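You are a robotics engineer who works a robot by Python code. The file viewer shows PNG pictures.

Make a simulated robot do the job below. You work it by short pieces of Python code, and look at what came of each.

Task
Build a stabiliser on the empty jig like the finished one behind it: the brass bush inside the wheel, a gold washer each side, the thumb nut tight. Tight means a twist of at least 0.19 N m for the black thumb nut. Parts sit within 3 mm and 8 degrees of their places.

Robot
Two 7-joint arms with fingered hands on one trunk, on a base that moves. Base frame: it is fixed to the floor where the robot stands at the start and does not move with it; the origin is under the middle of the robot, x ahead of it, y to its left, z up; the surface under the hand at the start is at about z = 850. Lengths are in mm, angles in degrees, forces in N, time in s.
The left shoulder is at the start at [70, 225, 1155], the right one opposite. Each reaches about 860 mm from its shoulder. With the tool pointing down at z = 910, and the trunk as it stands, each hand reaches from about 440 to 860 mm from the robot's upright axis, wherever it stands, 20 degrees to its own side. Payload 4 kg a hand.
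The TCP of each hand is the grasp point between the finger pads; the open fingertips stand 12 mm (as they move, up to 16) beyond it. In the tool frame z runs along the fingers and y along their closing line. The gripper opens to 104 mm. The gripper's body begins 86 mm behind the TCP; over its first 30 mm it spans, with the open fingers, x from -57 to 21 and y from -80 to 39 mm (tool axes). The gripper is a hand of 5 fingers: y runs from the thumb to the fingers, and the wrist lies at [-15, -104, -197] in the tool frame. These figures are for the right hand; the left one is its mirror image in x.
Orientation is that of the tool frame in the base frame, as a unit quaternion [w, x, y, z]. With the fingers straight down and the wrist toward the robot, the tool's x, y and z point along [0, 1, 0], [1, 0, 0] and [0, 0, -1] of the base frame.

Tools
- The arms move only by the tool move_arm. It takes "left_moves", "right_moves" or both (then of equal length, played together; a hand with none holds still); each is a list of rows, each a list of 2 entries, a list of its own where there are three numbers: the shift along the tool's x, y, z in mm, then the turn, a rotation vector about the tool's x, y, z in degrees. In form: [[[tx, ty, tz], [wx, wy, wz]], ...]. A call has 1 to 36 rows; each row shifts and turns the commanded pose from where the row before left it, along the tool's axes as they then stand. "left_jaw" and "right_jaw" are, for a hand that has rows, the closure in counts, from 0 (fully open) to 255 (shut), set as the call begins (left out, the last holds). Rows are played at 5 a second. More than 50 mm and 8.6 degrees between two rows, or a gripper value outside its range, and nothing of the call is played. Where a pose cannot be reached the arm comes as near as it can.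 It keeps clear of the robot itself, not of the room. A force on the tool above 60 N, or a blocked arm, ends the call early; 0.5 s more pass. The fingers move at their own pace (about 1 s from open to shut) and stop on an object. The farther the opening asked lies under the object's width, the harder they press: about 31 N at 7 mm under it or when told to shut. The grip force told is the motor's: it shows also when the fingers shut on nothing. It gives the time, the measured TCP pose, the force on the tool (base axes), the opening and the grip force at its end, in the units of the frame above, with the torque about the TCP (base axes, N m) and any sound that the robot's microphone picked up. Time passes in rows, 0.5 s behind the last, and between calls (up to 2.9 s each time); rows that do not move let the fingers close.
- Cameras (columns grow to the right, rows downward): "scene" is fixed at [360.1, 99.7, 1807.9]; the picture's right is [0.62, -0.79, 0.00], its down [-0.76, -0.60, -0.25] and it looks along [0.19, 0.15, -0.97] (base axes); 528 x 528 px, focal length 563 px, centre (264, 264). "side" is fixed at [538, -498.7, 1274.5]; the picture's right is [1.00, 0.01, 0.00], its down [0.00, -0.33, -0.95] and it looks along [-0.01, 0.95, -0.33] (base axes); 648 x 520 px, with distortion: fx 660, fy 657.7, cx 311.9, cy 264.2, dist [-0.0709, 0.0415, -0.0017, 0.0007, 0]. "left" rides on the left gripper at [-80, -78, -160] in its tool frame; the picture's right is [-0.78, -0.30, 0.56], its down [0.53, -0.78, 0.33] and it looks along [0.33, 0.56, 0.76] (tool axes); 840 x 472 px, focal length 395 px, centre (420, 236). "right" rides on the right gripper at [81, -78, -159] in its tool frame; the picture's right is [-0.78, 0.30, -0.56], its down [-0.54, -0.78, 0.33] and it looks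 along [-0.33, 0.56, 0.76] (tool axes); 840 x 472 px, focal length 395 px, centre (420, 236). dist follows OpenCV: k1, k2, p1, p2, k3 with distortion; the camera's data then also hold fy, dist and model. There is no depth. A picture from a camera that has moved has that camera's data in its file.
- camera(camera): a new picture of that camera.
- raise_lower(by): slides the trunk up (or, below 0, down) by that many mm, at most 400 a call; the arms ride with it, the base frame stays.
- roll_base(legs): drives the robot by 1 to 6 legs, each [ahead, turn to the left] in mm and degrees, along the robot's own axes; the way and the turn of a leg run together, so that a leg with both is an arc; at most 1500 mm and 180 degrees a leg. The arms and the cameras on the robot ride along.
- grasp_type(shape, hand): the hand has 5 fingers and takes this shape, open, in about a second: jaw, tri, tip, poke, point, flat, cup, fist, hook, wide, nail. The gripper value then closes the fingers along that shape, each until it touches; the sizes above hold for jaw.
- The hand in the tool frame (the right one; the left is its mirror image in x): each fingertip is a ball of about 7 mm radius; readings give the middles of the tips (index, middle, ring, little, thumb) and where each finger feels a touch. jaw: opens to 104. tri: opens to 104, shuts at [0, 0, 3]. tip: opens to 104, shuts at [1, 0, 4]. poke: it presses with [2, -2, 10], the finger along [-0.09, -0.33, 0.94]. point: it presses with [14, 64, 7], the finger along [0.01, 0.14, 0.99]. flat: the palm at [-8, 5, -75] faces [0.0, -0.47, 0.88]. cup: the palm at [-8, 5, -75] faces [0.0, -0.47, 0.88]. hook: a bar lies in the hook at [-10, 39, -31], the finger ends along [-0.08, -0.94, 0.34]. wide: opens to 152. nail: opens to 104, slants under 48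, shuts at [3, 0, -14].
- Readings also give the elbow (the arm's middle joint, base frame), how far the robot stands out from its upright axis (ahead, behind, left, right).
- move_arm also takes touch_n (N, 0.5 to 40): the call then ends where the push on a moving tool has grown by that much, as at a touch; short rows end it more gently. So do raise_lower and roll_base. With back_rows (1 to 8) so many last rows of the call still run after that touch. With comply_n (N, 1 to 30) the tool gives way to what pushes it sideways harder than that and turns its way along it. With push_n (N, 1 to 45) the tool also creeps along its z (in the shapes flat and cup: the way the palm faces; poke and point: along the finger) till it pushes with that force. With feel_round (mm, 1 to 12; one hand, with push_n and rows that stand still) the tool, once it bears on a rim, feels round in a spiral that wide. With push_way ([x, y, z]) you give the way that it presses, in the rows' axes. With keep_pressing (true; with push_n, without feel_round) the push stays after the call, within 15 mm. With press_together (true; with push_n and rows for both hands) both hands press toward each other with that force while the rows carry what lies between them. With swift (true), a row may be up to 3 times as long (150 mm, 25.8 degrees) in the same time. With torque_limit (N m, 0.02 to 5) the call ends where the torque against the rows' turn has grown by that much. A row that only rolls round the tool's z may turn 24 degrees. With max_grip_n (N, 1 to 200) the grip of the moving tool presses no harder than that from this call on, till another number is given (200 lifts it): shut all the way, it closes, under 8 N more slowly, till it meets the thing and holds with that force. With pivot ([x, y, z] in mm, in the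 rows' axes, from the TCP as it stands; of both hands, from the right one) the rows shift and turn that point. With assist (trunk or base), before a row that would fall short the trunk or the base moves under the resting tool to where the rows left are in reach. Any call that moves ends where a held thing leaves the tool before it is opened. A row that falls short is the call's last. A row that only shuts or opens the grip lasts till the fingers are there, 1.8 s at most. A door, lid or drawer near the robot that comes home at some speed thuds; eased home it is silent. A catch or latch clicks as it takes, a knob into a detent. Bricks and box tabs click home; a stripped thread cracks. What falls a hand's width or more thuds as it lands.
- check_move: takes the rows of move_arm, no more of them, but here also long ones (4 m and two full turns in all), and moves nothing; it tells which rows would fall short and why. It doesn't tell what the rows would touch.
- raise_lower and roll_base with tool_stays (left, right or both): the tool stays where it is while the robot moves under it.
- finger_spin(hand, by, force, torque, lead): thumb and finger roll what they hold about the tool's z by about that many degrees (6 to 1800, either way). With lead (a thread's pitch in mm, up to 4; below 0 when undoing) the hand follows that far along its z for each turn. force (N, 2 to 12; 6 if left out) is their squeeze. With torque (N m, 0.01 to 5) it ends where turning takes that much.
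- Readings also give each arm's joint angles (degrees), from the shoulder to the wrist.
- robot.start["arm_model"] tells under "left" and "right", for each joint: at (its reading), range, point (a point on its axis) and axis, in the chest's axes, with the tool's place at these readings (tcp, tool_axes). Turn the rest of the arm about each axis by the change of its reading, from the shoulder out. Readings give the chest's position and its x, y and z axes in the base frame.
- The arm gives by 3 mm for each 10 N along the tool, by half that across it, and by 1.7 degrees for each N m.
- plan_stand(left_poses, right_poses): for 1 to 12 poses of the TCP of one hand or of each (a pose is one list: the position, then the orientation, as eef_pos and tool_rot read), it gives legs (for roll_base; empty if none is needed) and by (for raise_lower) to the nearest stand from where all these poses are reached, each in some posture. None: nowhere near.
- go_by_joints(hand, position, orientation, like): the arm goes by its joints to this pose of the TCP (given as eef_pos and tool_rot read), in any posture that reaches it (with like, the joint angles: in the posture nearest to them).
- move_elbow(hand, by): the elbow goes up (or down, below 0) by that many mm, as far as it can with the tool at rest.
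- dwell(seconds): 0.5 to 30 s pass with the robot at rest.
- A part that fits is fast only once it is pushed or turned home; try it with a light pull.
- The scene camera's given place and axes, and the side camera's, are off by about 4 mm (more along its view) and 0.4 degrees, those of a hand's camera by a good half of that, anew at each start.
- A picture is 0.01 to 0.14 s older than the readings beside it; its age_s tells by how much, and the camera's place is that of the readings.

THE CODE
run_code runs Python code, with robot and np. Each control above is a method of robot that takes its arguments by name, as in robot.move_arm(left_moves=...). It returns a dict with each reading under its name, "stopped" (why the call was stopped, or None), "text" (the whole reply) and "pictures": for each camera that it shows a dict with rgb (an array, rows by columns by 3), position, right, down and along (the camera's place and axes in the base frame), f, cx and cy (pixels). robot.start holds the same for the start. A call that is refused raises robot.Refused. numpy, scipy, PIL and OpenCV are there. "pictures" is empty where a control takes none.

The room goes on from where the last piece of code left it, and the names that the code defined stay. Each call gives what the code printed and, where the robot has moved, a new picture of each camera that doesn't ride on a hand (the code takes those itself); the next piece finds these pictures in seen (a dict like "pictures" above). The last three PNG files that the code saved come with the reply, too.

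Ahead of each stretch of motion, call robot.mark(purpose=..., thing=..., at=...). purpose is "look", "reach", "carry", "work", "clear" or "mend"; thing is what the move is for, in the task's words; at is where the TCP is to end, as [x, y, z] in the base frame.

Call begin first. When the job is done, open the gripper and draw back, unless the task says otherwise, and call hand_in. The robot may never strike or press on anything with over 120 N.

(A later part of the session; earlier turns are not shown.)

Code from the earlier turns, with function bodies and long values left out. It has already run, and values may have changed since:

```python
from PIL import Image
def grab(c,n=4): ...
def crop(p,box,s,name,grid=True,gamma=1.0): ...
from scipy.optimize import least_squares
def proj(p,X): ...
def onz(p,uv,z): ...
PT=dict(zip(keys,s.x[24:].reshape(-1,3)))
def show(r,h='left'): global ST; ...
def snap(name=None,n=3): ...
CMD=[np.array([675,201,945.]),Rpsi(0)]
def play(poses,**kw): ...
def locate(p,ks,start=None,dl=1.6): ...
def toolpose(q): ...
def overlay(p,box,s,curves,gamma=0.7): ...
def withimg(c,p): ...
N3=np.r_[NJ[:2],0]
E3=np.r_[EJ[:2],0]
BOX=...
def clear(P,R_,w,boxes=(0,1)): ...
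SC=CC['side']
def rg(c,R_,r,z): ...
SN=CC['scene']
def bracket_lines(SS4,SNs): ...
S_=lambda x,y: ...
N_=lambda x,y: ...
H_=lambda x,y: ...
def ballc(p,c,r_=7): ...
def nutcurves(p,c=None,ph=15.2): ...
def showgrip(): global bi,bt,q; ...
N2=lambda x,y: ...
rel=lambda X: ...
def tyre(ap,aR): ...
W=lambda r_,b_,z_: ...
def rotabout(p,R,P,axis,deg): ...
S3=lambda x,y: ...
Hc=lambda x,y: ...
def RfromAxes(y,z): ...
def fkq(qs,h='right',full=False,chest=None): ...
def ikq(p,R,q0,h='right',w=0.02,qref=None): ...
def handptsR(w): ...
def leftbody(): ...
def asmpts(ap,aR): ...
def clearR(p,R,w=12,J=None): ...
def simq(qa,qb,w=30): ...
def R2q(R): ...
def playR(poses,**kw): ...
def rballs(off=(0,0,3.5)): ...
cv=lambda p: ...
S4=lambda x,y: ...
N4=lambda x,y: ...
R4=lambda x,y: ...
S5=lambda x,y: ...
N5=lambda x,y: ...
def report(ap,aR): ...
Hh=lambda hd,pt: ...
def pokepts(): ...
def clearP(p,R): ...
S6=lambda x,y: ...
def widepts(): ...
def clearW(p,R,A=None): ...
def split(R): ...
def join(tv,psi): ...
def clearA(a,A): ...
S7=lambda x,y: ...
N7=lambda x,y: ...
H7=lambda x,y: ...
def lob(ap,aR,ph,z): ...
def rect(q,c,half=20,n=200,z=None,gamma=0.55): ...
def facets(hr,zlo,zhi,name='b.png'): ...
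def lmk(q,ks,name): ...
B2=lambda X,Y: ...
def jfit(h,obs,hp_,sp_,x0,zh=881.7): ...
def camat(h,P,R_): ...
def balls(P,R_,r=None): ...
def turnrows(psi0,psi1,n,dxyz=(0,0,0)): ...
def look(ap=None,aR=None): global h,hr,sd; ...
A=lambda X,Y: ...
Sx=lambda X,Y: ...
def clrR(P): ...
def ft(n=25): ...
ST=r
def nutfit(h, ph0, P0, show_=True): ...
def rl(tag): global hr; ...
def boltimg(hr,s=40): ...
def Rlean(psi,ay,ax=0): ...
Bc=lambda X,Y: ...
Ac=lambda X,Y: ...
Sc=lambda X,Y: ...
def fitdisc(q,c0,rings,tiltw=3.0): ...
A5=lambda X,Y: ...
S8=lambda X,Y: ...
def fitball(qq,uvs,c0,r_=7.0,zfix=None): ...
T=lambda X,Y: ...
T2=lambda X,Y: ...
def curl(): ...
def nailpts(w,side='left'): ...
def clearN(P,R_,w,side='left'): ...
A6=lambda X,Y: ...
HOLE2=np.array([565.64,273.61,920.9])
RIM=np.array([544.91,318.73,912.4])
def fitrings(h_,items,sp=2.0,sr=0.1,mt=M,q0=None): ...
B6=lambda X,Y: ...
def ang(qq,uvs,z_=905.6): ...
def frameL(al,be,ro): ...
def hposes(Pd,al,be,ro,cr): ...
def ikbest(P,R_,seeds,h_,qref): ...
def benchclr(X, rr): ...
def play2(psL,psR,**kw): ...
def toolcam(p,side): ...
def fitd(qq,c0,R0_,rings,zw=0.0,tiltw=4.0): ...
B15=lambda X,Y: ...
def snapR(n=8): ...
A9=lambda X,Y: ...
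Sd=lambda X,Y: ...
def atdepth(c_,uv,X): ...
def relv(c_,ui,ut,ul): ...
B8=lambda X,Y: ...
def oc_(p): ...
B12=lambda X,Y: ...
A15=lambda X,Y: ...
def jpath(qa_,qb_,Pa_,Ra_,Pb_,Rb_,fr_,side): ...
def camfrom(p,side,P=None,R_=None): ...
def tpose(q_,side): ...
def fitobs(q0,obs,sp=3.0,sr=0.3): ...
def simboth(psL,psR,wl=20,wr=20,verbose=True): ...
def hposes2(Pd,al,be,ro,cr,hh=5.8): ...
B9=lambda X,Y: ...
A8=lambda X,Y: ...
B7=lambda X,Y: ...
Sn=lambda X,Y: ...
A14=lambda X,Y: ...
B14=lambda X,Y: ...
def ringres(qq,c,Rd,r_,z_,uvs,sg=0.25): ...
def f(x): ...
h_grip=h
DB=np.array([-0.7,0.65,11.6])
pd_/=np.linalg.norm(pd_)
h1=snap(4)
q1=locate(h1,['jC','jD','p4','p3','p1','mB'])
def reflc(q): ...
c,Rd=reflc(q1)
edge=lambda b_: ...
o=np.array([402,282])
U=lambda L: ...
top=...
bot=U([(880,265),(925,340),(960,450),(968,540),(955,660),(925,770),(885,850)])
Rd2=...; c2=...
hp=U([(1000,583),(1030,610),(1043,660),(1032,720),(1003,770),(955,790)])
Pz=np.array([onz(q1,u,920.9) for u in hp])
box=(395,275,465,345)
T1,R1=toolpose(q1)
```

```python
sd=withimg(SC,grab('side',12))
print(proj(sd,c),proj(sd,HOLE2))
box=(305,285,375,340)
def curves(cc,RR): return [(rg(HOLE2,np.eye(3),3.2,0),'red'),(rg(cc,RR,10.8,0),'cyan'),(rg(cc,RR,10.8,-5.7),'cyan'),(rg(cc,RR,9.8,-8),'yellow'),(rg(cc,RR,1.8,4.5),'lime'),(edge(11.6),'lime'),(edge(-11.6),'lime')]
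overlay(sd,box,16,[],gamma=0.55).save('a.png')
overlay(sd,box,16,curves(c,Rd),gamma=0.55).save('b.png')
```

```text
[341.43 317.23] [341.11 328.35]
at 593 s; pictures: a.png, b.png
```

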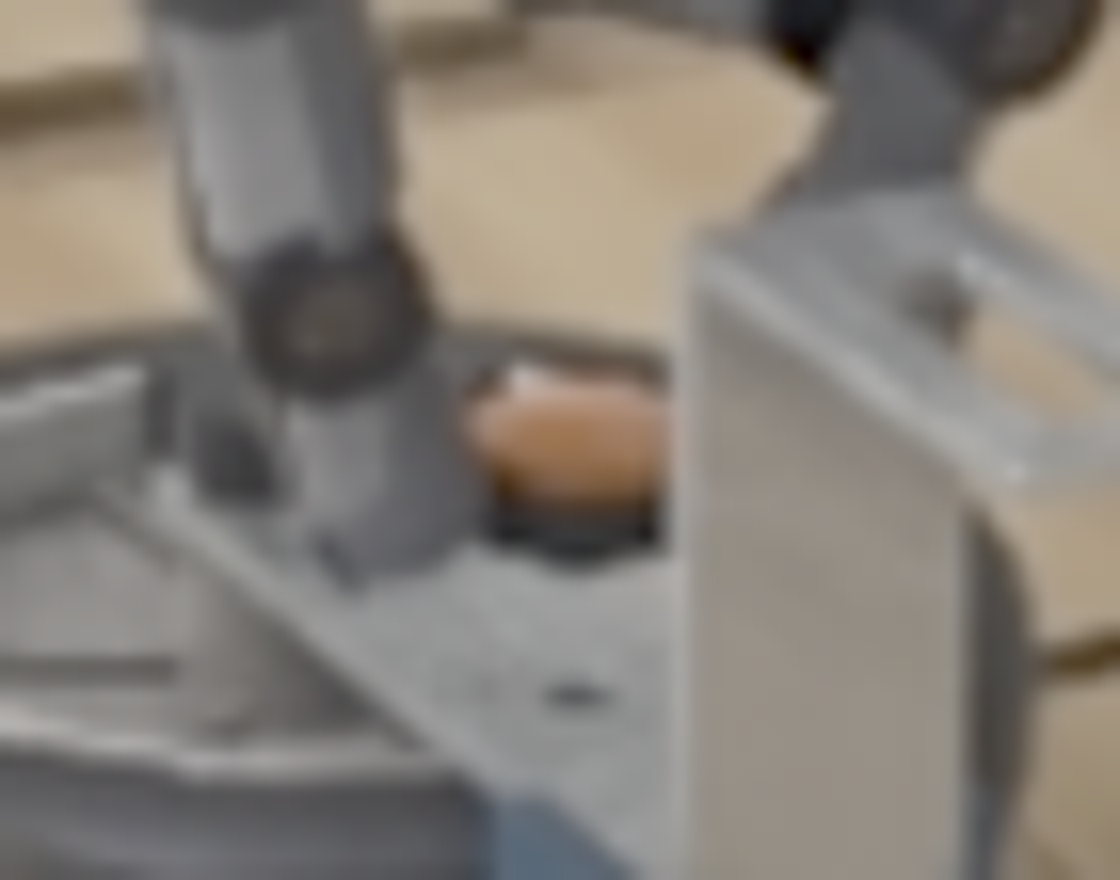

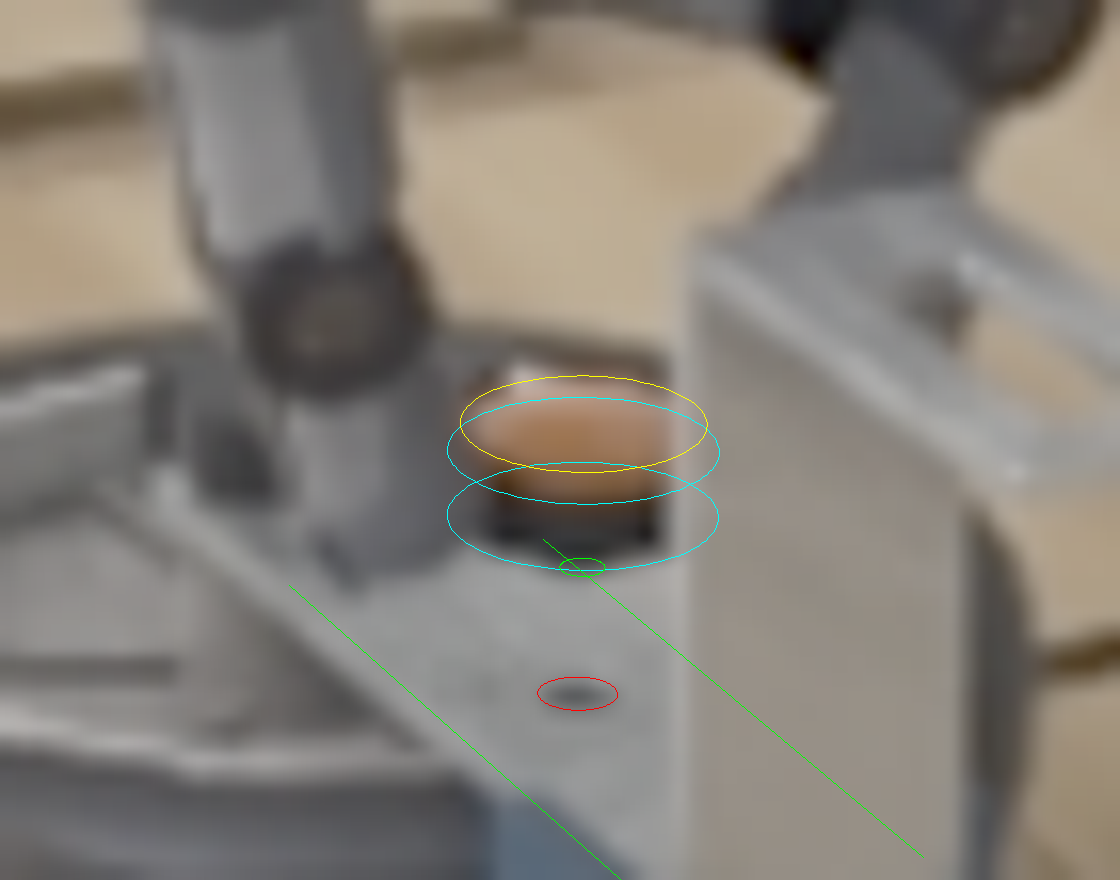

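```python
p0=CMD[0].copy()
r=play([(p0+[0,0,-d],CMD[1]) for d in (3,7,9.5,10)],touch_n=2.0)
h2=snap(4); q2=locate(h2,['jC','jD','p4','p3','p1','mB']); print(toolpose(q2)[0])
DB=np.array([-0.82,0.05,10.7]); pd_=np.array([-0.04,0.03,1.0])
c,Rd=reflc(q2); print('tip',c+4.5*Rd[:,2],rel(c+4.5*Rd[:,2])-rel(HOLE2))
box=(385,255,505,350)
overlay(q2,box,10,[(rg(HOLE2,np.eye(3),3.2,0),'red'),(rg(c,Rd,10.8,0),'cyan'),(rg(c,Rd,10.8,-5.7),'cyan'),(rg(c,Rd,1.8,4.5),'lime'),(edge(11.6),'lime'),(edge(-11.6),'lime')],gamma=0.6).save('a.png')
sd=withimg(SC,grab('side',12)); box=(305,295,375,345)
overlay(sd,box,16,curves(c,Rd),gamma=0.55).save('b.png')
```

```text
t 594.1 stop None | pos [565.4 273.5 938.6] rpy [ 2.65  0.75 24.51] F [-0.7, -0.9, -0.7] T [-0.01, 0.03, -0.01] w 15.5 gf 5.8
    left_fingertips: [[0.0, 15.2, 3.6], [7.7, -2.1, -59.2], [24.5, -4.5, -64.5], [36.7, -5.1, -70.7], [-1.5, -16.1, 3.4]]
    left_touch: [[-0.1, 11.1, 4.2], -, -, -, [-1.7, -11.0, 3.0]]
    left joints allow a turn about the tool's z of: [220.0, -120.0]
   cmd [565.21 273.55 940.03] fk [565.86 272.93 938.86]
   jC [-0.62  0.63] 0.06;   jD [-0.63  0.59] 0.06;   p4 [0.31 0.63] 0.17;   p3 [0.16 0.43] 0.06;   p1 [-0.51  0.32] 0.17;   mB [0.06 1.59] 0.17;
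  d [ 0.58 -0.39 -1.06  0.02  0.   -0.1 ] res 0.8183028508241819 tcp [564.28 273.92 937.6 ] cmd [565.21 273.55 940.03]
[565.48 273.6  937.6 ]
tip [565.57 273.3  922.37] [ 0.25 -0.19  1.47]
at 594 s; pictures: scene, side, a.png, b.png
```

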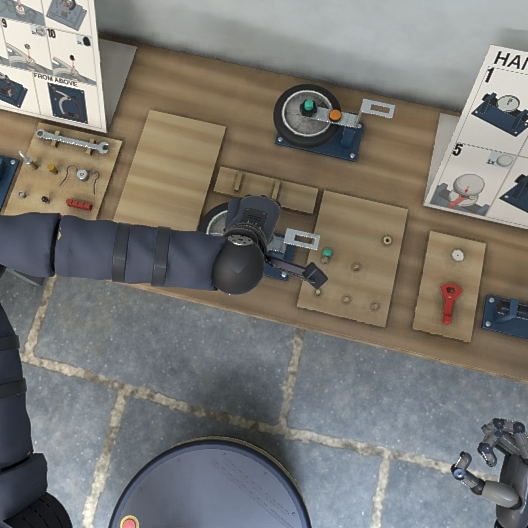

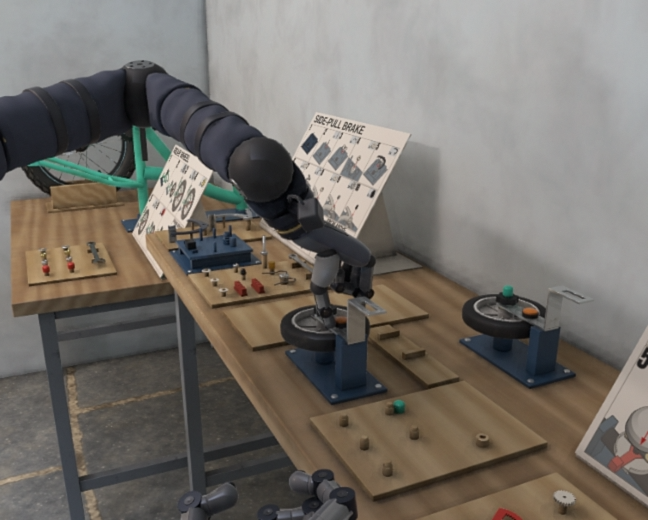

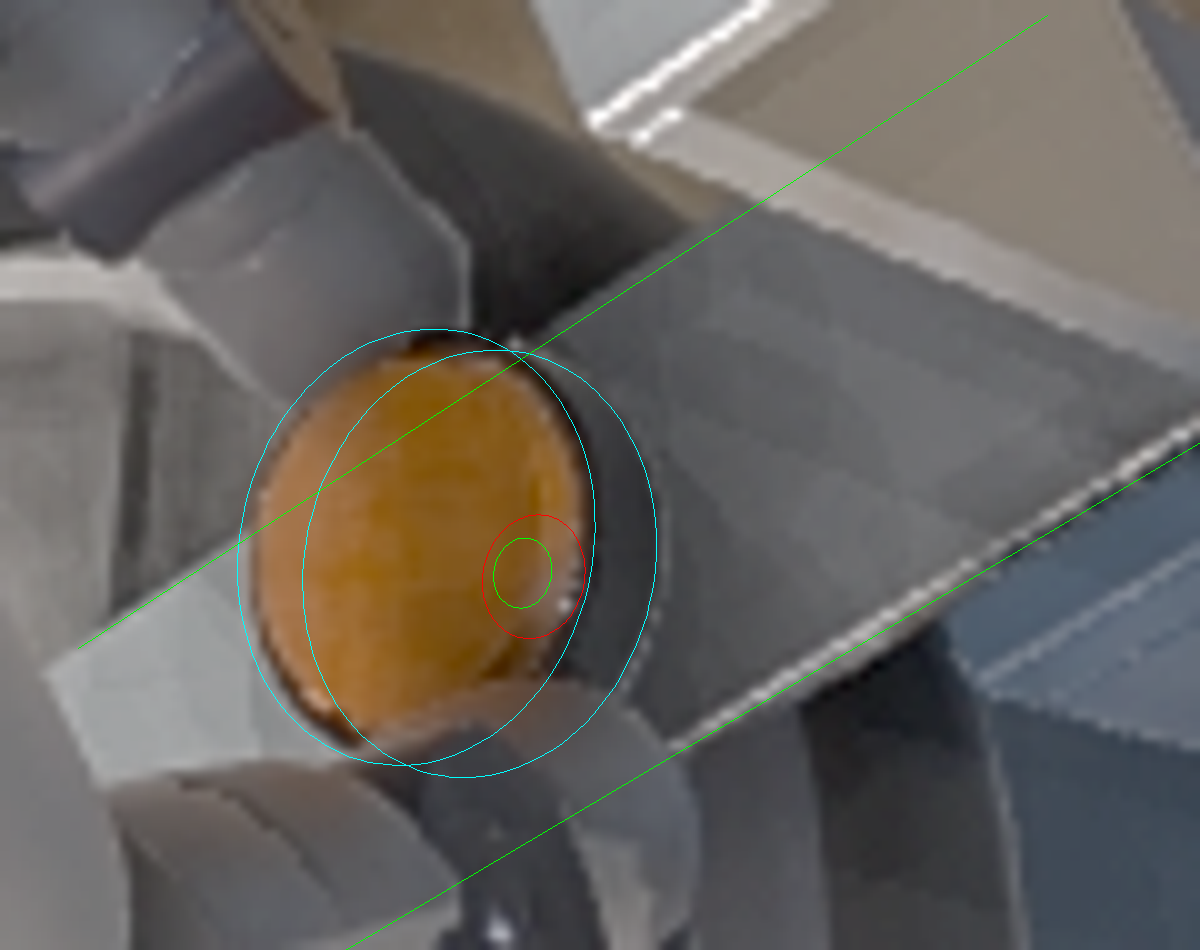

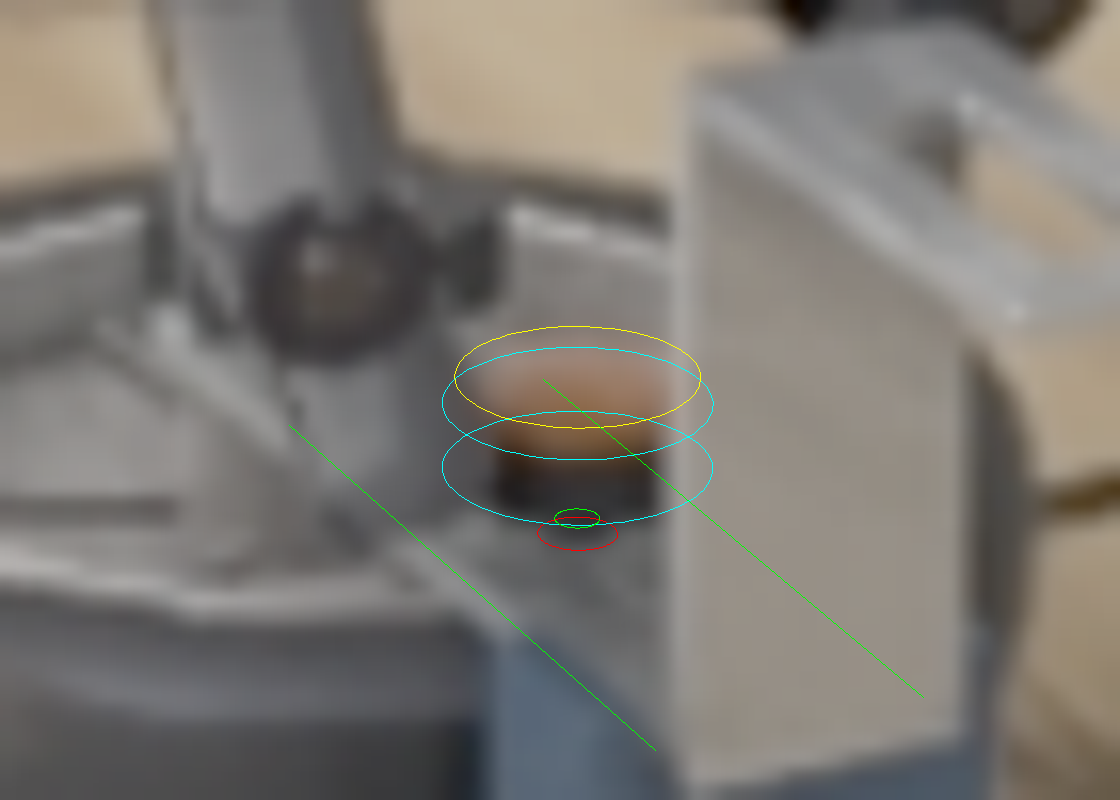

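```python
box=(402,282,458,338)
overlay(q2,box,20,[],gamma=0.55).save('a.png')
r=robot.camera(camera='left'); show(r)
```

```text
Traceback (most recent call last):
  File "code358", line 4, in <module>
    r=robot.camera(camera='left'); show(r)
                                   ~~~~^^^
  File "code8", line 23, in show
    p,R=pose(h); e=Rot.from_matrix(R@R0.T).as_euler('xyz',degrees=True)
        ~~~~^^^
  File "code7", line 10, in pose
    return np.array(r[h+'_eef_pos'],float),q2R(r[h+'_tool_rot'])
                    ~^^^^^^^^^^^^^^
KeyError: 'left_eef_pos'
at 594 s; pictures: a.png
```

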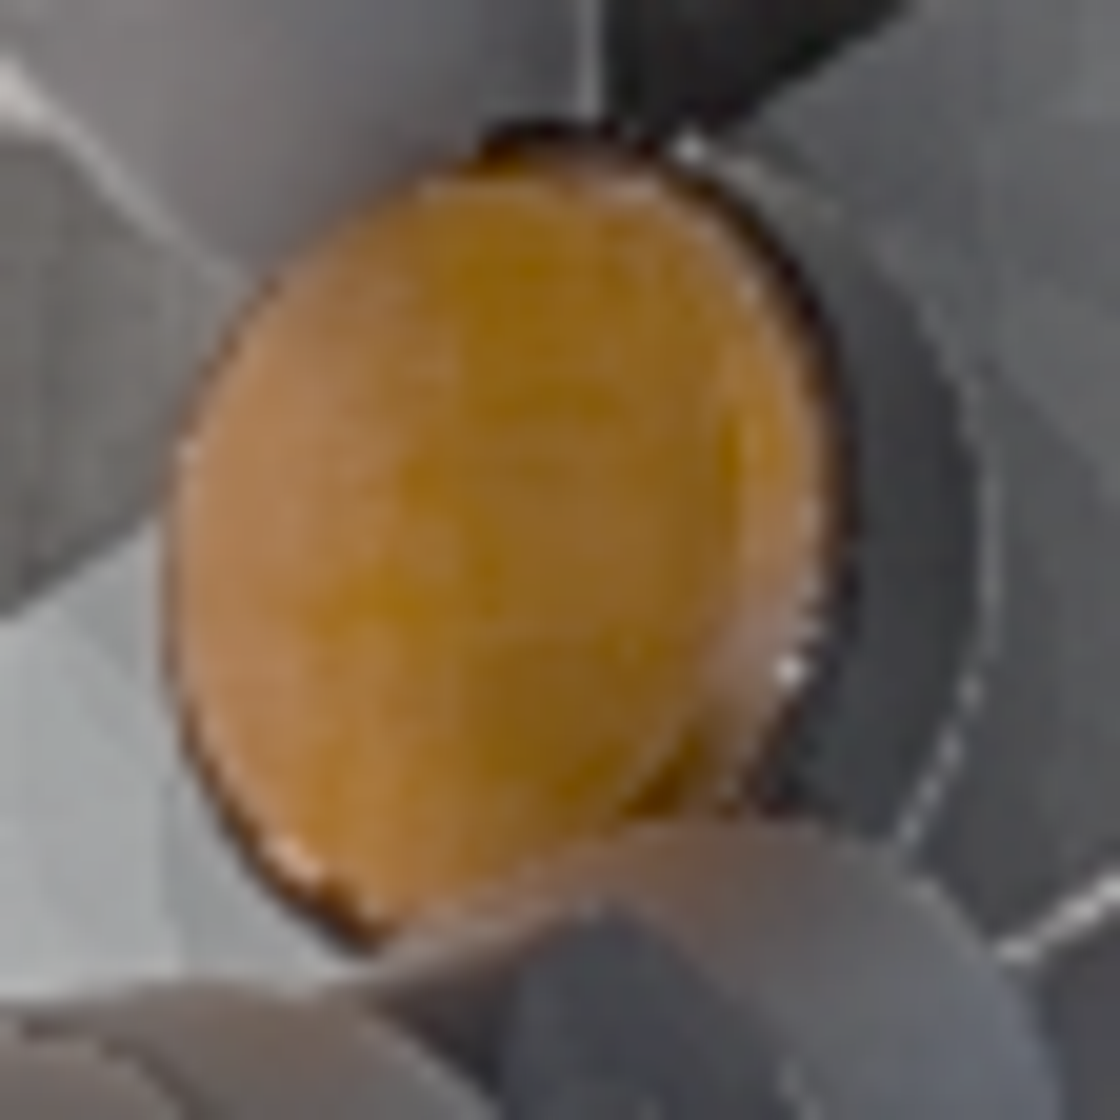

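```python
p0=CMD[0].copy(); lat=-0.6*E3-0.15*N3
ds=[0.2,0.6,1.1,1.6,2.1,2.6,3.1,3.6,4.2,4.8,5.4]
r=play([(p0+lat+[0,0,-d],CMD[1]) for d in ds],touch_n=2.0)
print(r['text'][:600])
h3=snap(4); q3=locate(h3,['jC','jD','p4','p3','p1','mB']); print(toolpose(q3)[0])
DB=np.array([-1.3,0.16,10.7])
c,Rd=reflc(q3); print('tip',c+4.5*Rd[:,2],rel(c+4.5*Rd[:,2])-rel(HOLE2))
box=(385,255,505,350)
overlay(q3,box,10,[(rg(HOLE2,np.eye(3),3.2,0),'red'),(rg(c,Rd,10.8,0),'cyan'),(rg(c,Rd,10.8,-5.7),'cyan'),(rg(c,Rd,1.8,4.5),'lime'),(edge(11.6),'lime'),(edge(-11.6),'lime')],gamma=0.6).save('a.png')
sd=withimg(SC,grab('side',12)); box=(305,295,375,345)
overlay(sd,box,16,curves(c,Rd),gamma=0.55).save('b.png')
```

```text
t 596.8 stop stopped in row 11 (left hand): the force on the tool changed by as much as was asked; the commanded pose now lies on the row's line, as far along as the tool got | pos [565.  273.5 937.1] rpy [ 2.62  0.59 24.51] F [1.0, 1.2, 4.6] T [-0.03, 0.04, 0.0] w 12.1 gf 5.1
    left_fingertips: [[-1.0, 9.6, 2.9], [7.8, -1.7, -56.6], [24.8, -4.8, -63.6], [36.9, -5.9, -68.9], [0.4, -10.3, 2.6]]
    left_touch: [[-1.3, 7.9, 5.1], -, -, -, [0.0, -9.4, 6.0]]
    left joints allow a turn about the tool's z of: [220.0, -120.0]
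    heard: snap
    stopped in row 11 (left hand): the force on the tool changed by as much as was asked; the commanded pose now lies on the row's line, as far along as the tool got
   cmd [564.82 274.03 934.63] fk [565.98 273.51 937.96]
t: 596.8
left_eef_pos: [565.0, 273.5, 937.1]
left_tool_rot: [-0.022, 0.541, 0.841, 0.008]
left_force: [1.0, 1.2, 4.6]
left_ft_torque: [-0.03, 0.04, 0.0]
left_grip_width: 12.1
left_grip_force: 5.1
left_shape: tip
left_fingertips: [[-1.0, 9.6, 2.9], [7.8, -1.7, -56.6], [24.8, -4.8, -63.6], [36.9, -5.9, -68.9], [0.4, -10.3, 2.6]]
left_touch: [[-1.3, 7.9, 5.1], -, -, -, [0.0, -9.4, 6.0]]
left_joint angles: [107.3, 51.9, -113.8, 109.8, 59.3, -75.5, 87.8]
left_elbow: [281.2, 474.2, 1204.5]
right_eef_pos: [502.5, -139.6, 1003.2]
right_tool_rot: [-0.455, 0.42, 0.531, 0.579]
right_force: [0.0, 0.4, 0.9
   jC [ 0.75 -0.4 ] 0.05;   jD [ 0.46 -0.4 ] 0.06;   p4 [0.07 1.04] 0.15;   p3 [ 1.45 -1.1 ] 0.04;   p1 [ 0.56 -0.78] 0.19;   mB [2.22 1.06] 0.13;
  d [-0.12  0.68 -1.68  0.02  0.04 -0.  ] res 3.2179865415959057 tcp [564.09 274.39 937.28] cmd [564.82 274.03 934.63]
[565.67 274.15 937.45]
tip [566.11 273.47 922.2 ] [0.33 0.37 1.3 ]
at 597 s; pictures: scene, side, a.png, b.png
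```

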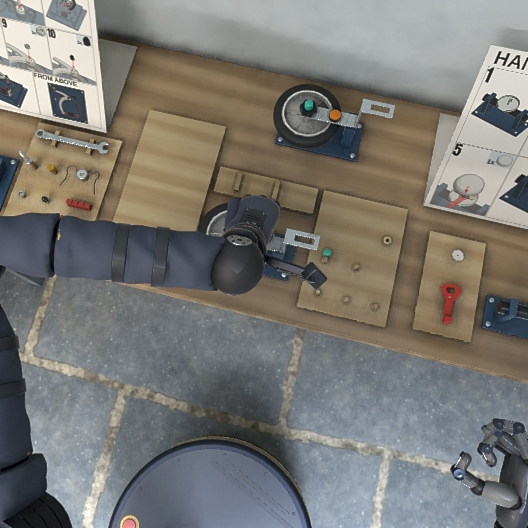

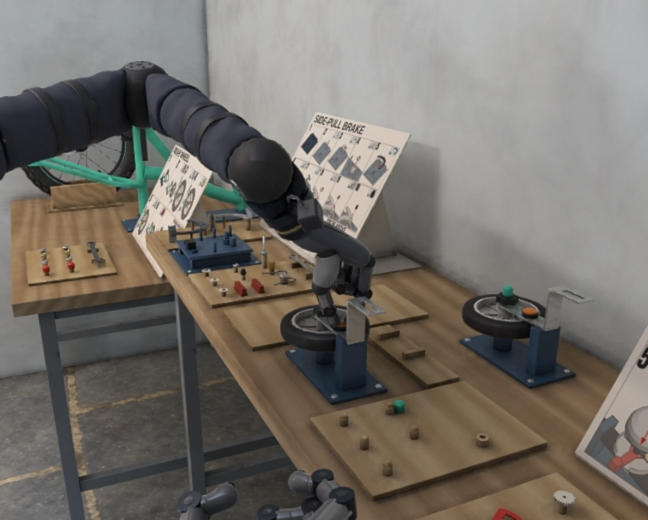

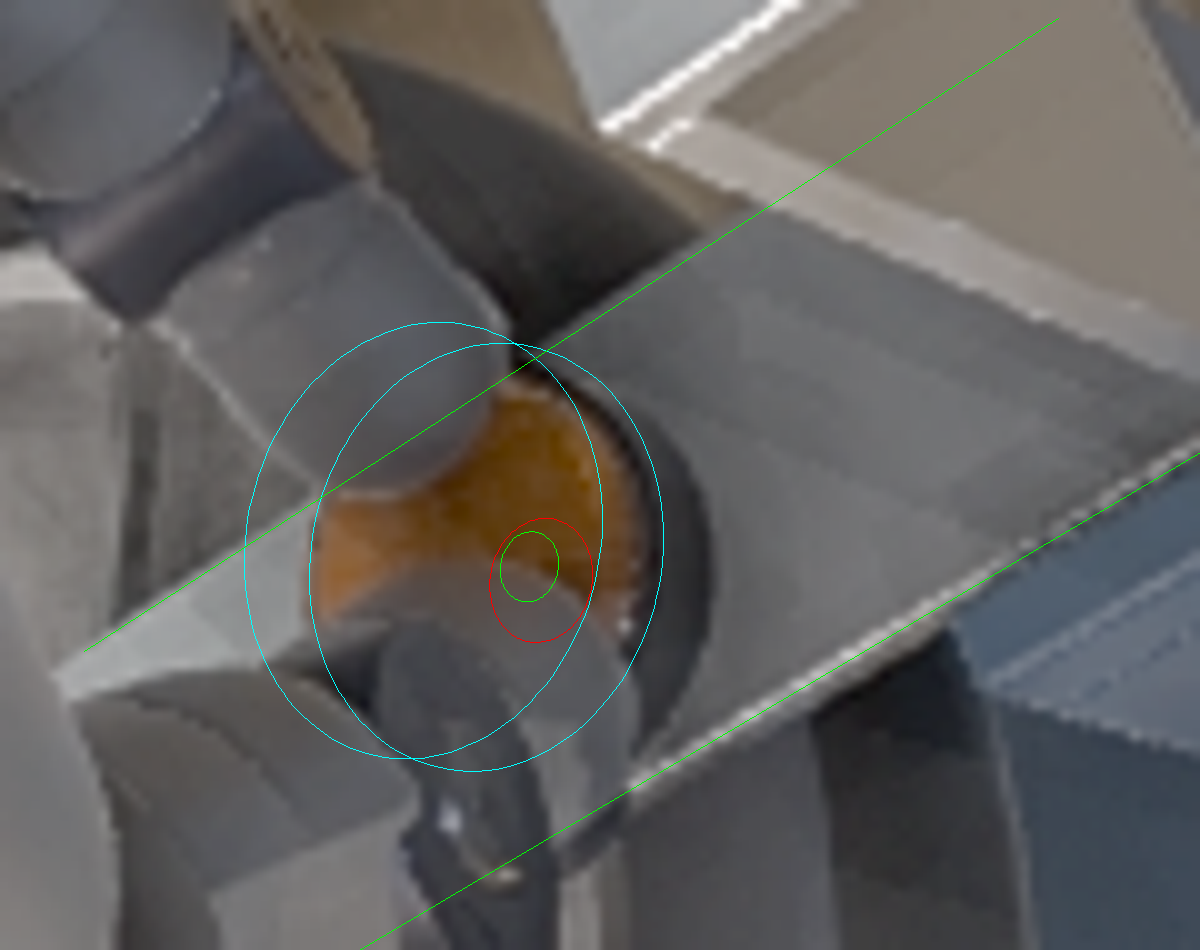

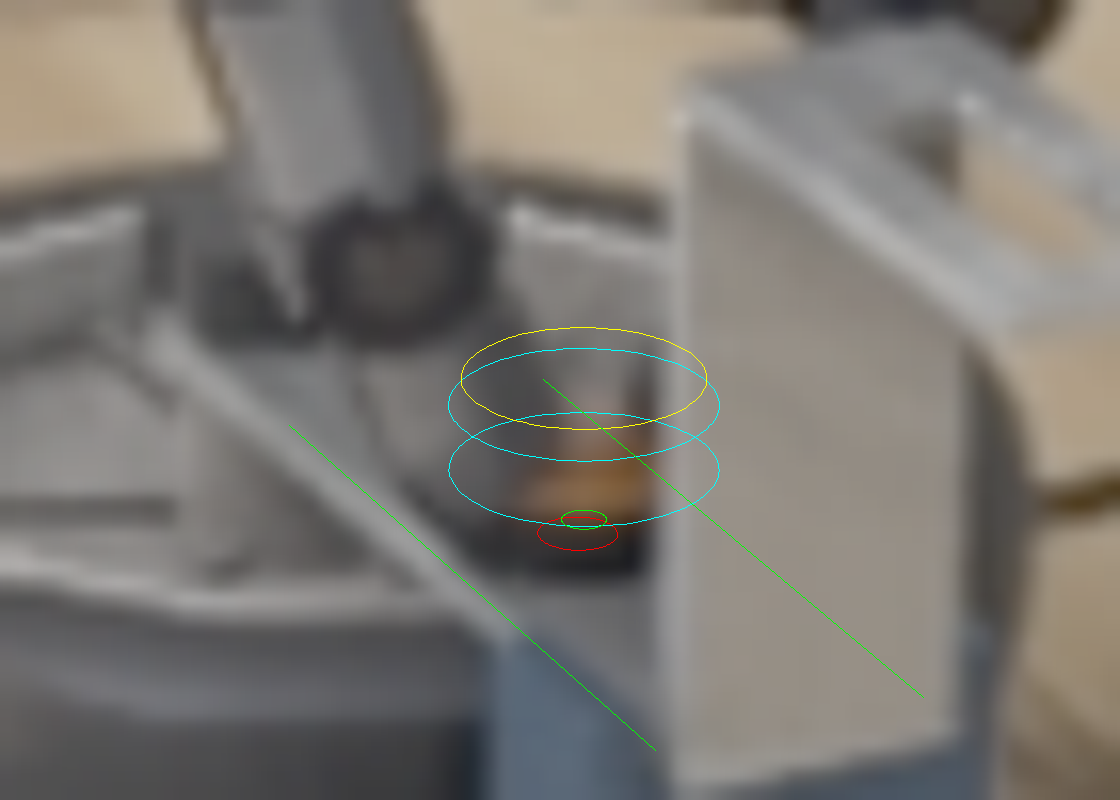

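```python
h3=snap(4); q3=locate(h3,['jC','jD','p4','p3','p1','mB']); print(toolpose(q3)[0])
Rdn=np.diag([1.,-1,-1]); cs=HOLE2.copy()
box=(385,255,505,350)
overlay(q3,box,10,[(rg(cs,Rdn,10.8,0),'cyan'),(rg(cs,Rdn,10.8,-5.7),'cyan'),(edge(11.6),'lime'),(edge(-11.6),'lime')],gamma=0.6).save('a.png')
sd=withimg(SC,grab('side',12)); box=(265,280,400,380)
overlay(sd,box,8,[(rg(cs,Rdn,10.8,0),'cyan'),(rg(cs,Rdn,10.8,-5.7),'cyan'),(rg(RIM,np.eye(3),44.45,0),'red')],gamma=0.55).save('b.png')
Image.fromarray(h3['rgb']).save('h3.png')
```

```text
jC [ 0.75 -0.4 ] 0.05;   jD [ 0.45 -0.41] 0.06;   p4 [ 1.63 -0.33] 0.13;   p3 [ 1.45 -1.09] 0.04;   p1 [ 0.57 -0.8 ] 0.17;   mB [2.22 1.07] 0.13;
  d [-0.23  0.65 -1.98  0.04  0.03 -0.01] res 0.7661648131107768 tcp [563.98 274.36 936.97] cmd [564.82 274.03 934.63]
[565.62 274.17 937.19]
at 597 s; pictures: a.png, b.png, h3.png
```

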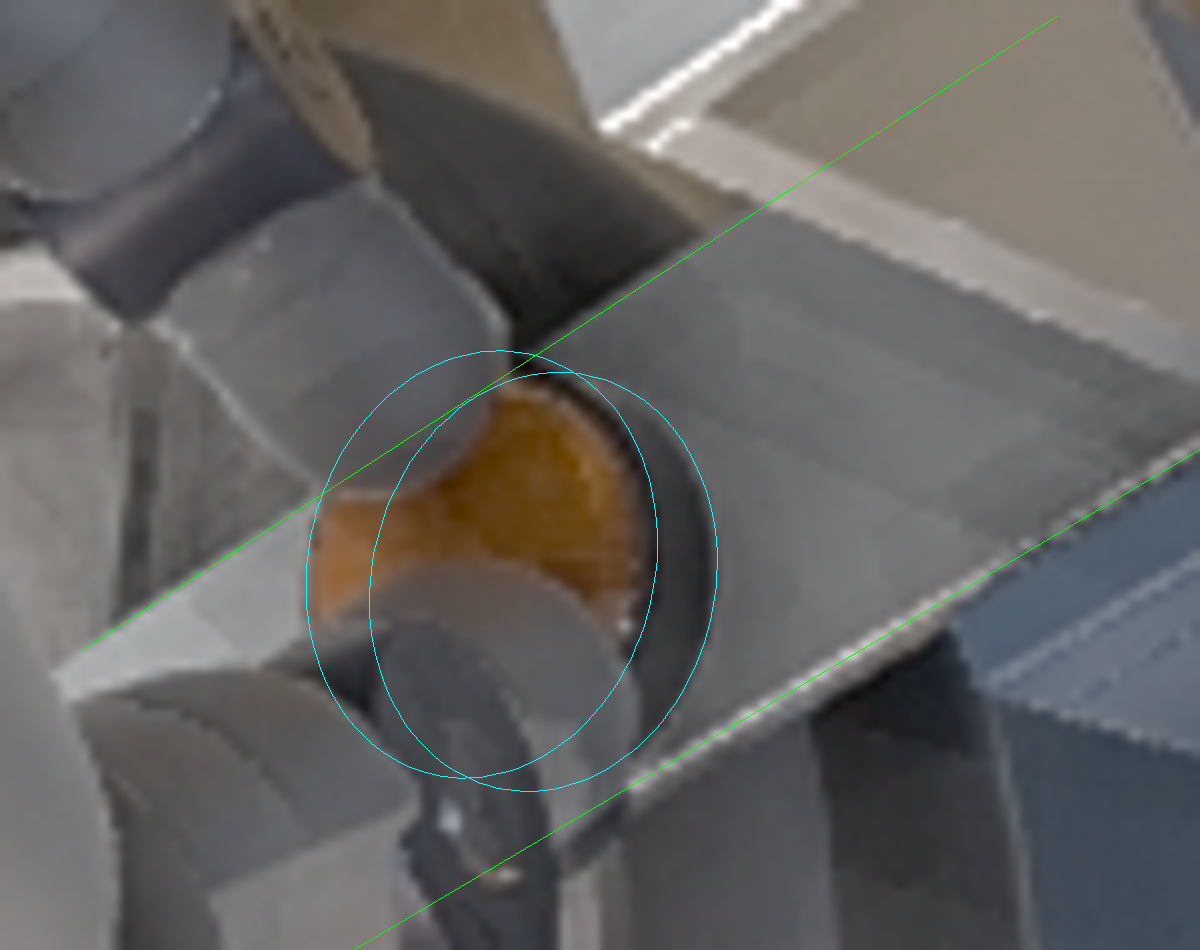

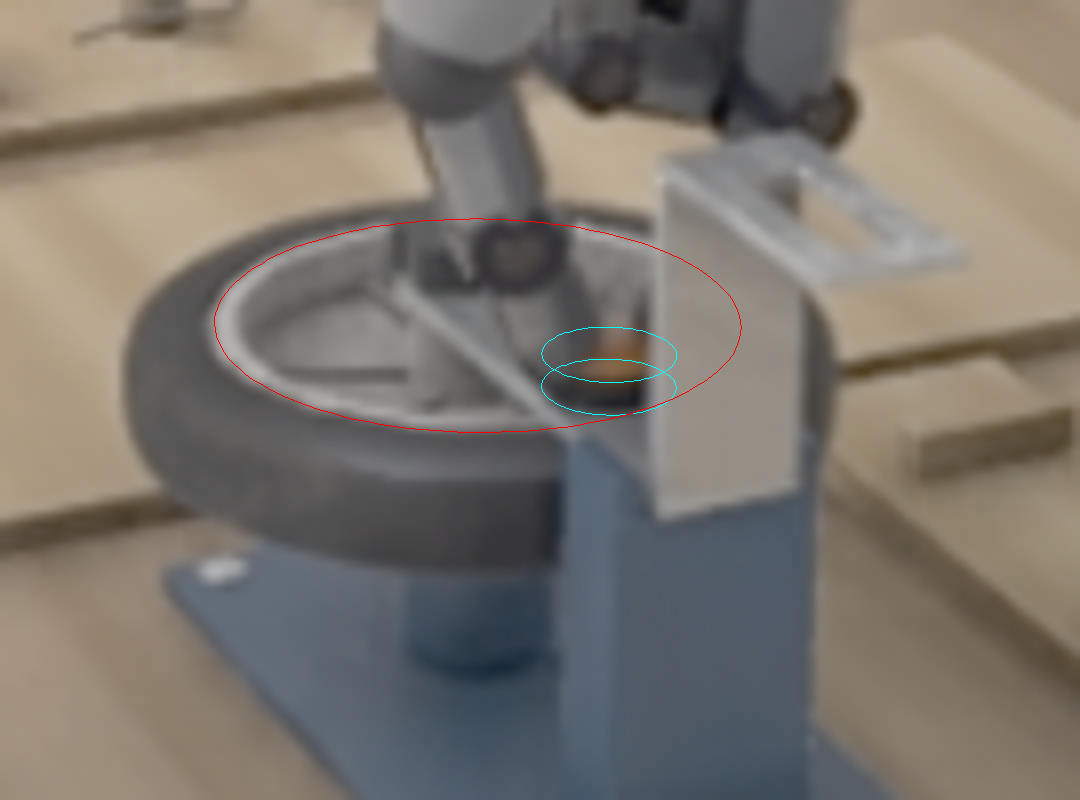

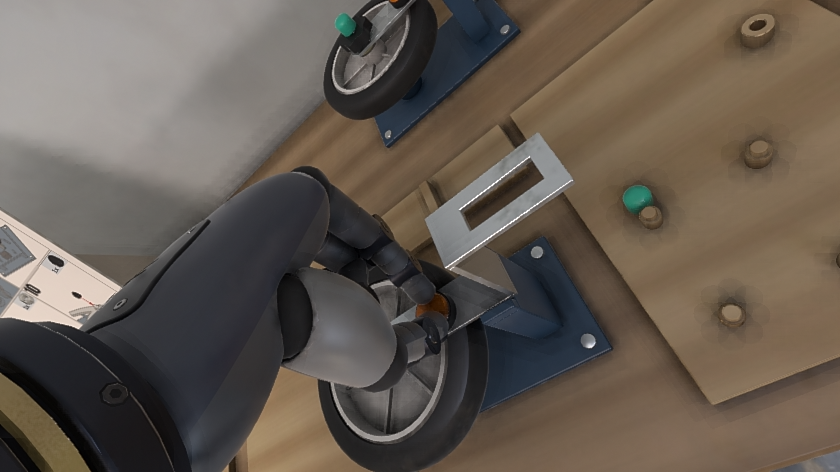

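```python
cap0=np.array([631.5,181.3,868.0])
def capc(c,zb=855): return [(rg([c[0],c[1],0],np.eye(3),6.7,zb),'red'),(rg([c[0],c[1],0],np.eye(3),6.7,c[2]-3),'yellow'),(rg(PT['p4'],np.eye(3),3.5,0),'cyan')]
u=proj(q3,cap0).astype(int); box=(u[0]-30,u[1]-25,u[0]+40,u[1]+45); print(box)
overlay(q3,box,14,capc(cap0),gamma=0.7).save('a.png')
u=proj(sd,cap0).astype(int); box2=(u[0]-22,u[1]-12,u[0]+18,u[1]+23); print(box2)
overlay(sd,box2,24,capc(cap0),gamma=0.7).save('b.png')
sn=withimg(SN,grab('scene',12))
u=proj(sn,cap0).astype(int); box3=(u[0]-18,u[1]-18,u[0]+18,u[1]+18); print(box3)
overlay(sn,box3,24,capc(cap0),gamma=0.7).save('c.png')
```

```text
(np.int64(605), np.int64(170), np.int64(675), np.int64(240))
(np.int64(376), np.int64(389), np.int64(416), np.int64(424))
(np.int64(309), np.int64(234), np.int64(345), np.int64(270))
at 597 s; pictures: a.png, b.png, c.png
```

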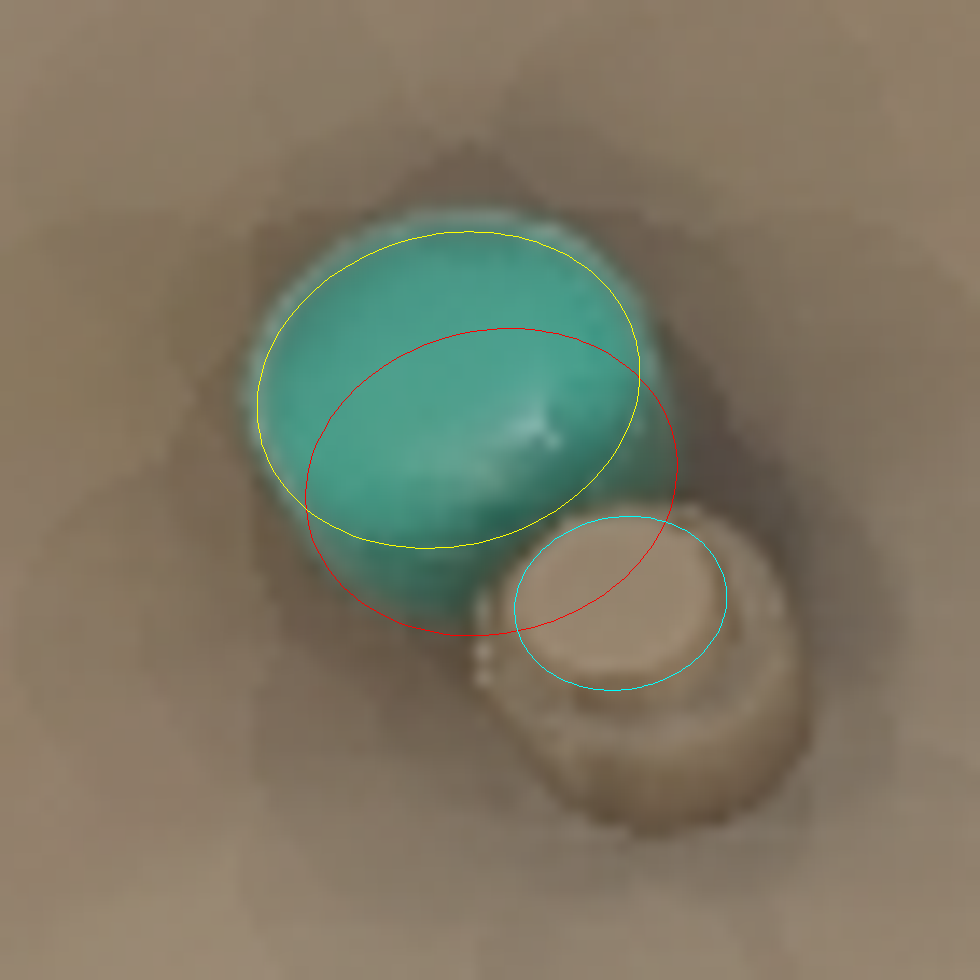

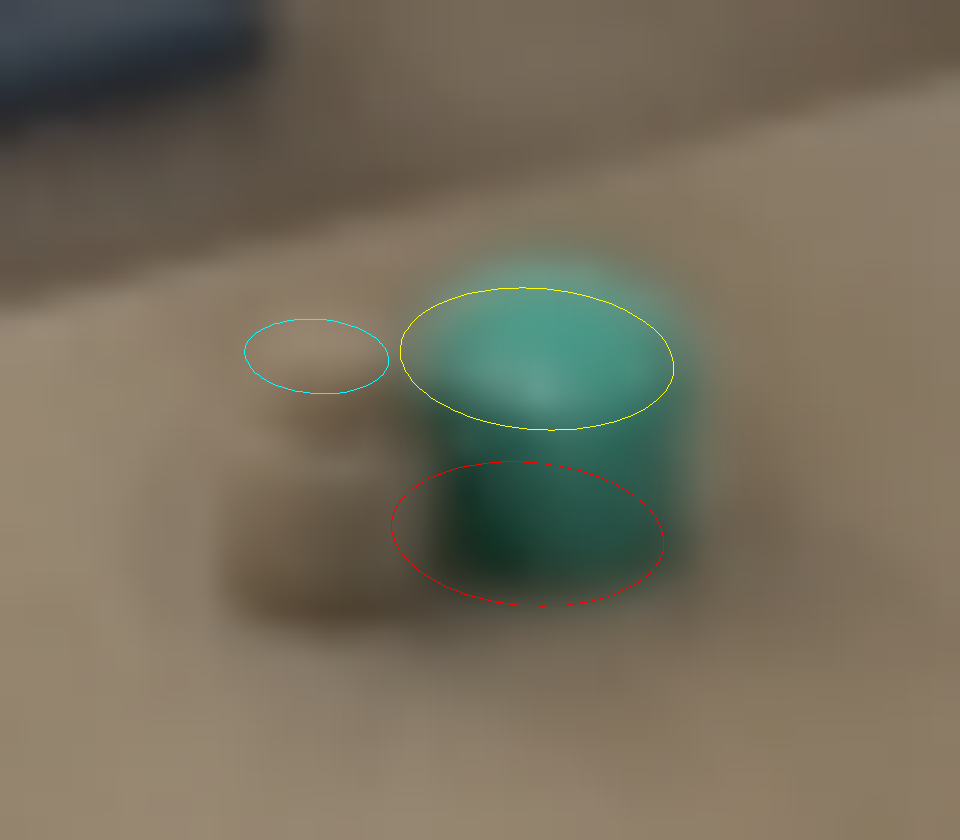

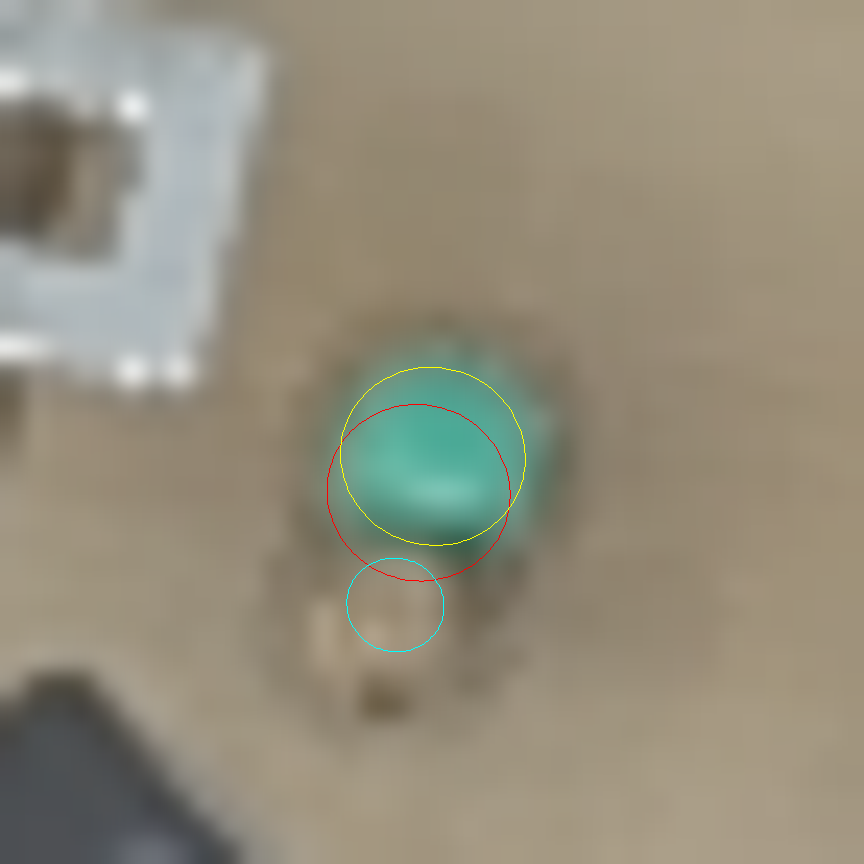

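```python
print(BOX); print(robot.start['arm_model']['left']['range'])
CAP=np.array([631.9,181.5,868.3]); BALL=np.array([-0.3,-0.2,7.3])
q0=np.array(ST['left_joint angles']); print(q0, ST['chest position'])
for psi in (-90,-80,-67,-55,-45,85,95,105,113,125):
    for ay,ax in ((0,0),(-13,0),(13,0),(0,10),(0,-10)):
        R_=Rlean(psi,ay,ax); P=np.r_[CAP[:2],862.5]-R_@BALL
        qq=q0.copy()
        for t in np.linspace(0.1,1,10):
            Rt_=Rlean(24.5+(psi-24.5)*t,ay*t,ax*t); qq,e=ikq(CMD[0]+(P-CMD[0])*t,Rt_,qq,'left')
        print(psi,ay,ax,'clr',clear(P,R_,26,(0,1,3,4)),clear(P,R_,12,(0,1,3,4)),'ik',round(e,1),np.round(qq))
```

```text
[((87, -11.7, 53), (140, 11.7, 56)), ((87, -11.7, -3), (90, 11.7, 56)), ((-12, -11.7, -3), (90, 11.7, 0)), ((70, -17.3, -66), (87.5, 17.3, 3.3)), ((-4, -4, 0), (4, 4, 22.5))]
[[-66.0, 170.0], [-23.0, 147.0], [-147.0, 147.0], [2.0, 144.0], [-164.0, 164.0], [-115.0, 115.0], [-172.0, 172.0]]
[ 107.3   51.9 -113.8  109.8   59.3  -75.5   87.8] [0.1, -0.4, 1146.4]
-90 0 0 clr 0.0 0.0 ik 0.0 [ 83.  33. -91.  55. 124. -70. -76.]
-90 -13 0 clr 20.9 20.9 ik 0.0 [ 82.  18. -89.  27. 127. -89. -80.]
-90 13 0 clr -15.8 -15.8 ik 0.0 [ 84.  41. -94.  72. 119. -54. -76.]
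-90 0 10 clr 2.2 2.2 ik 0.0 [ 86.  30. -95.  57. 116. -71. -69.]
-90 0 -10 clr 0.0 0.0 ik 0.0 [ 78.  34. -86.  52. 131. -72. -84.]
-80 0 0 clr 0.0 0.0 ik 0.0 [ 83.  36. -92.  62. 121. -62. -64.]
-80 -13 0 clr 17.6 17.6 ik 0.0 [ 81.  26. -89.  41. 127. -79. -68.]
-80 13 0 clr -21.2 -21.2 ik 0.0 [ 86.  43. -98.  78. 114. -46. -61.]
-80 0 10 clr -0.6 -0.6 ik 0.0 [ 87.  32. -96.  62. 114. -65. -57.]
-80 0 -10 clr 0.0 0.0 ik 0.0 [ 78.  39. -87.  62. 129. -61. -73.]
-67 0 0 clr -8.4 -8.4 ik 0.0 [ 85.  40. -96.  71. 116. -52. -47.]
-67 -13 0 clr 13.3 13.3 ik 0.0 [ 81.  33. -90.  54. 124. -67. -53.]
-67 13 0 clr -23.6 -23.6 ik 0.0 [  91.   44. -105.   84.  103.  -37.  -38.]
-67 0 10 clr -4.8 -4.8 ik 0.0 [ 88.  35. -99.  68. 110. -59. -41.]
-67 0 -10 clr -12.2 -12.2 ik 0.0 [ 79.  45. -90.  73. 124. -47. -57.]
-55 0 0 clr -16.6 -16.6 ik 0.0 [  88.   43. -100.   78.  108.  -44.  -29.]
-55 -13 0 clr 3.5 3.5 ik 0.0 [ 82.  39. -92.  64. 120. -56. -38.]
-55 13 0 clr -23.6 -23.6 ik 0.0 [  96.   43. -114.   89.   89.  -32.  -11.]
-55 0 10 clr -8.8 -8.8 ik 0.0 [  90.   37. -102.   72.  104.  -54.  -24.]
-55 0 -10 clr -26.5 -26.5 ik 0.0 [ 83.  48. -97.  81. 114. -35. -37.]
-45 0 0 clr -21.8 -21.8 ik 0.0 [  91.   44. -106.   83.   99.  -38.  -10.]
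-45 -13 0 clr -4.2 -4.2 ik 0.0 [ 84.  42. -95.  71. 115. -48. -23.]
-45 13 0 clr -23.6 -23.6 ik 0.0 [  99.   42. -118.   92.   75.  -32.   13.]
-45 0 10 clr -11.9 -11.9 ik 0.0 [  92.   37. -104.   76.   99.  -50.   -9.]
-45 0 -10 clr -34.3 -34.3 ik 0.0 [  90.   49. -108.   88.  101.  -26.  -14.]
85 0 0 clr 0.0 0.0 ik 0.0 [  91.   15. -108.   64.   73. -101.  135.]
85 -13 0 clr 0.0 0.0 ik 0.0 [  91.   21. -108.   79.   64.  -97.  149.]
85 13 0 clr 0.0 0.0 ik 0.0 [  89.    6. -109.   44.   78. -105.  117.]
85 0 10 clr 0.0 0.0 ik 0.0 [  92.   20. -106.   67.   78.  -95.  133.]
85 0 -10 clr 0.0 0.0 ik 0.0 [  90.    9. -110.   61.   67. -106.  135.]
95 0 0 clr 0.0 0.0 ik 0.0 [  90.   12. -107.   57.   76. -104.  139.]
95 -13 0 clr 1.3 1.3 ik 0.0 [  90.   17. -107.   72.   67. -101.  155.]
95 13 0 clr 0.0 0.0 ik 0.0 [  88.    2. -108.   33.   80. -109.  120.]
95 0 10 clr 0.0 0.0 ik 0.0 [  91.   18. -105.   63.   80.  -98.  139.]
95 0 -10 clr 0.0 0.0 ik 0.0 [  88.    5. -109.   50.   70. -110.  138.]
105 0 0 clr 0.0 0.0 ik 0.0 [  89.    9. -106.   49.   79. -107.  144.]
105 -13 0 clr 0.0 0.0 ik 0.0 [  89.   14. -106.   65.   71. -105.  160.]
105 13 0 clr 0.0 0.0 ik 0.0 [  85.   -4. -108.   17.   81. -111.  119.]
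105 0 10 clr 0.0 0.0 ik 0.0 [  90.   16. -104.   58.   83. -101.  146.]
105 0 -10 clr 0.0 0.0 ik 0.0 [  86.    0. -109.   38.   73. -113.  139.]
113 0 0 clr 0.0 0.0 ik 0.0 [  88.    6. -105.   42.   81. -110.  147.]
113 -13 0 clr 0.0 0.0 ik 0.0 [  88.   11. -105.   59.   74. -108.  164.]
113 13 0 clr 0.0 0.0 ik 3.0 [  84.   -8. -107.    7.   82. -112.  120.]
113 0 10 clr 0.2 0.2 ik 0.0 [  90.   15. -104.   54.   85. -103.  152.]
113 0 -10 clr 0.0 0.0 ik 0.0 [  84.   -6. -109.   23.   74. -114.  138.]
125 0 0 clr 0.0 0.0 ik 0.0 [  86.    1. -104.   29.   83. -112.  151.]
125 -13 0 clr 0.0 0.0 ik 0.0 [  87.    7. -104.   48.   77. -111.  169.]
125 13 0 clr 0.0 0.0 ik 7.8 [  84.   -6. -104.    7.   85. -114.  131.]
125 0 10 clr 0.6 0.6 ik 0.0 [  89.   12. -102.   48.   88. -105.  160.]
125 0 -10 clr 0.4 0.4 ik 6.2 [  82.  -11. -111.    7.   78. -115.  139.]
at 597 s; pictures: none, as the robot has not moved
```

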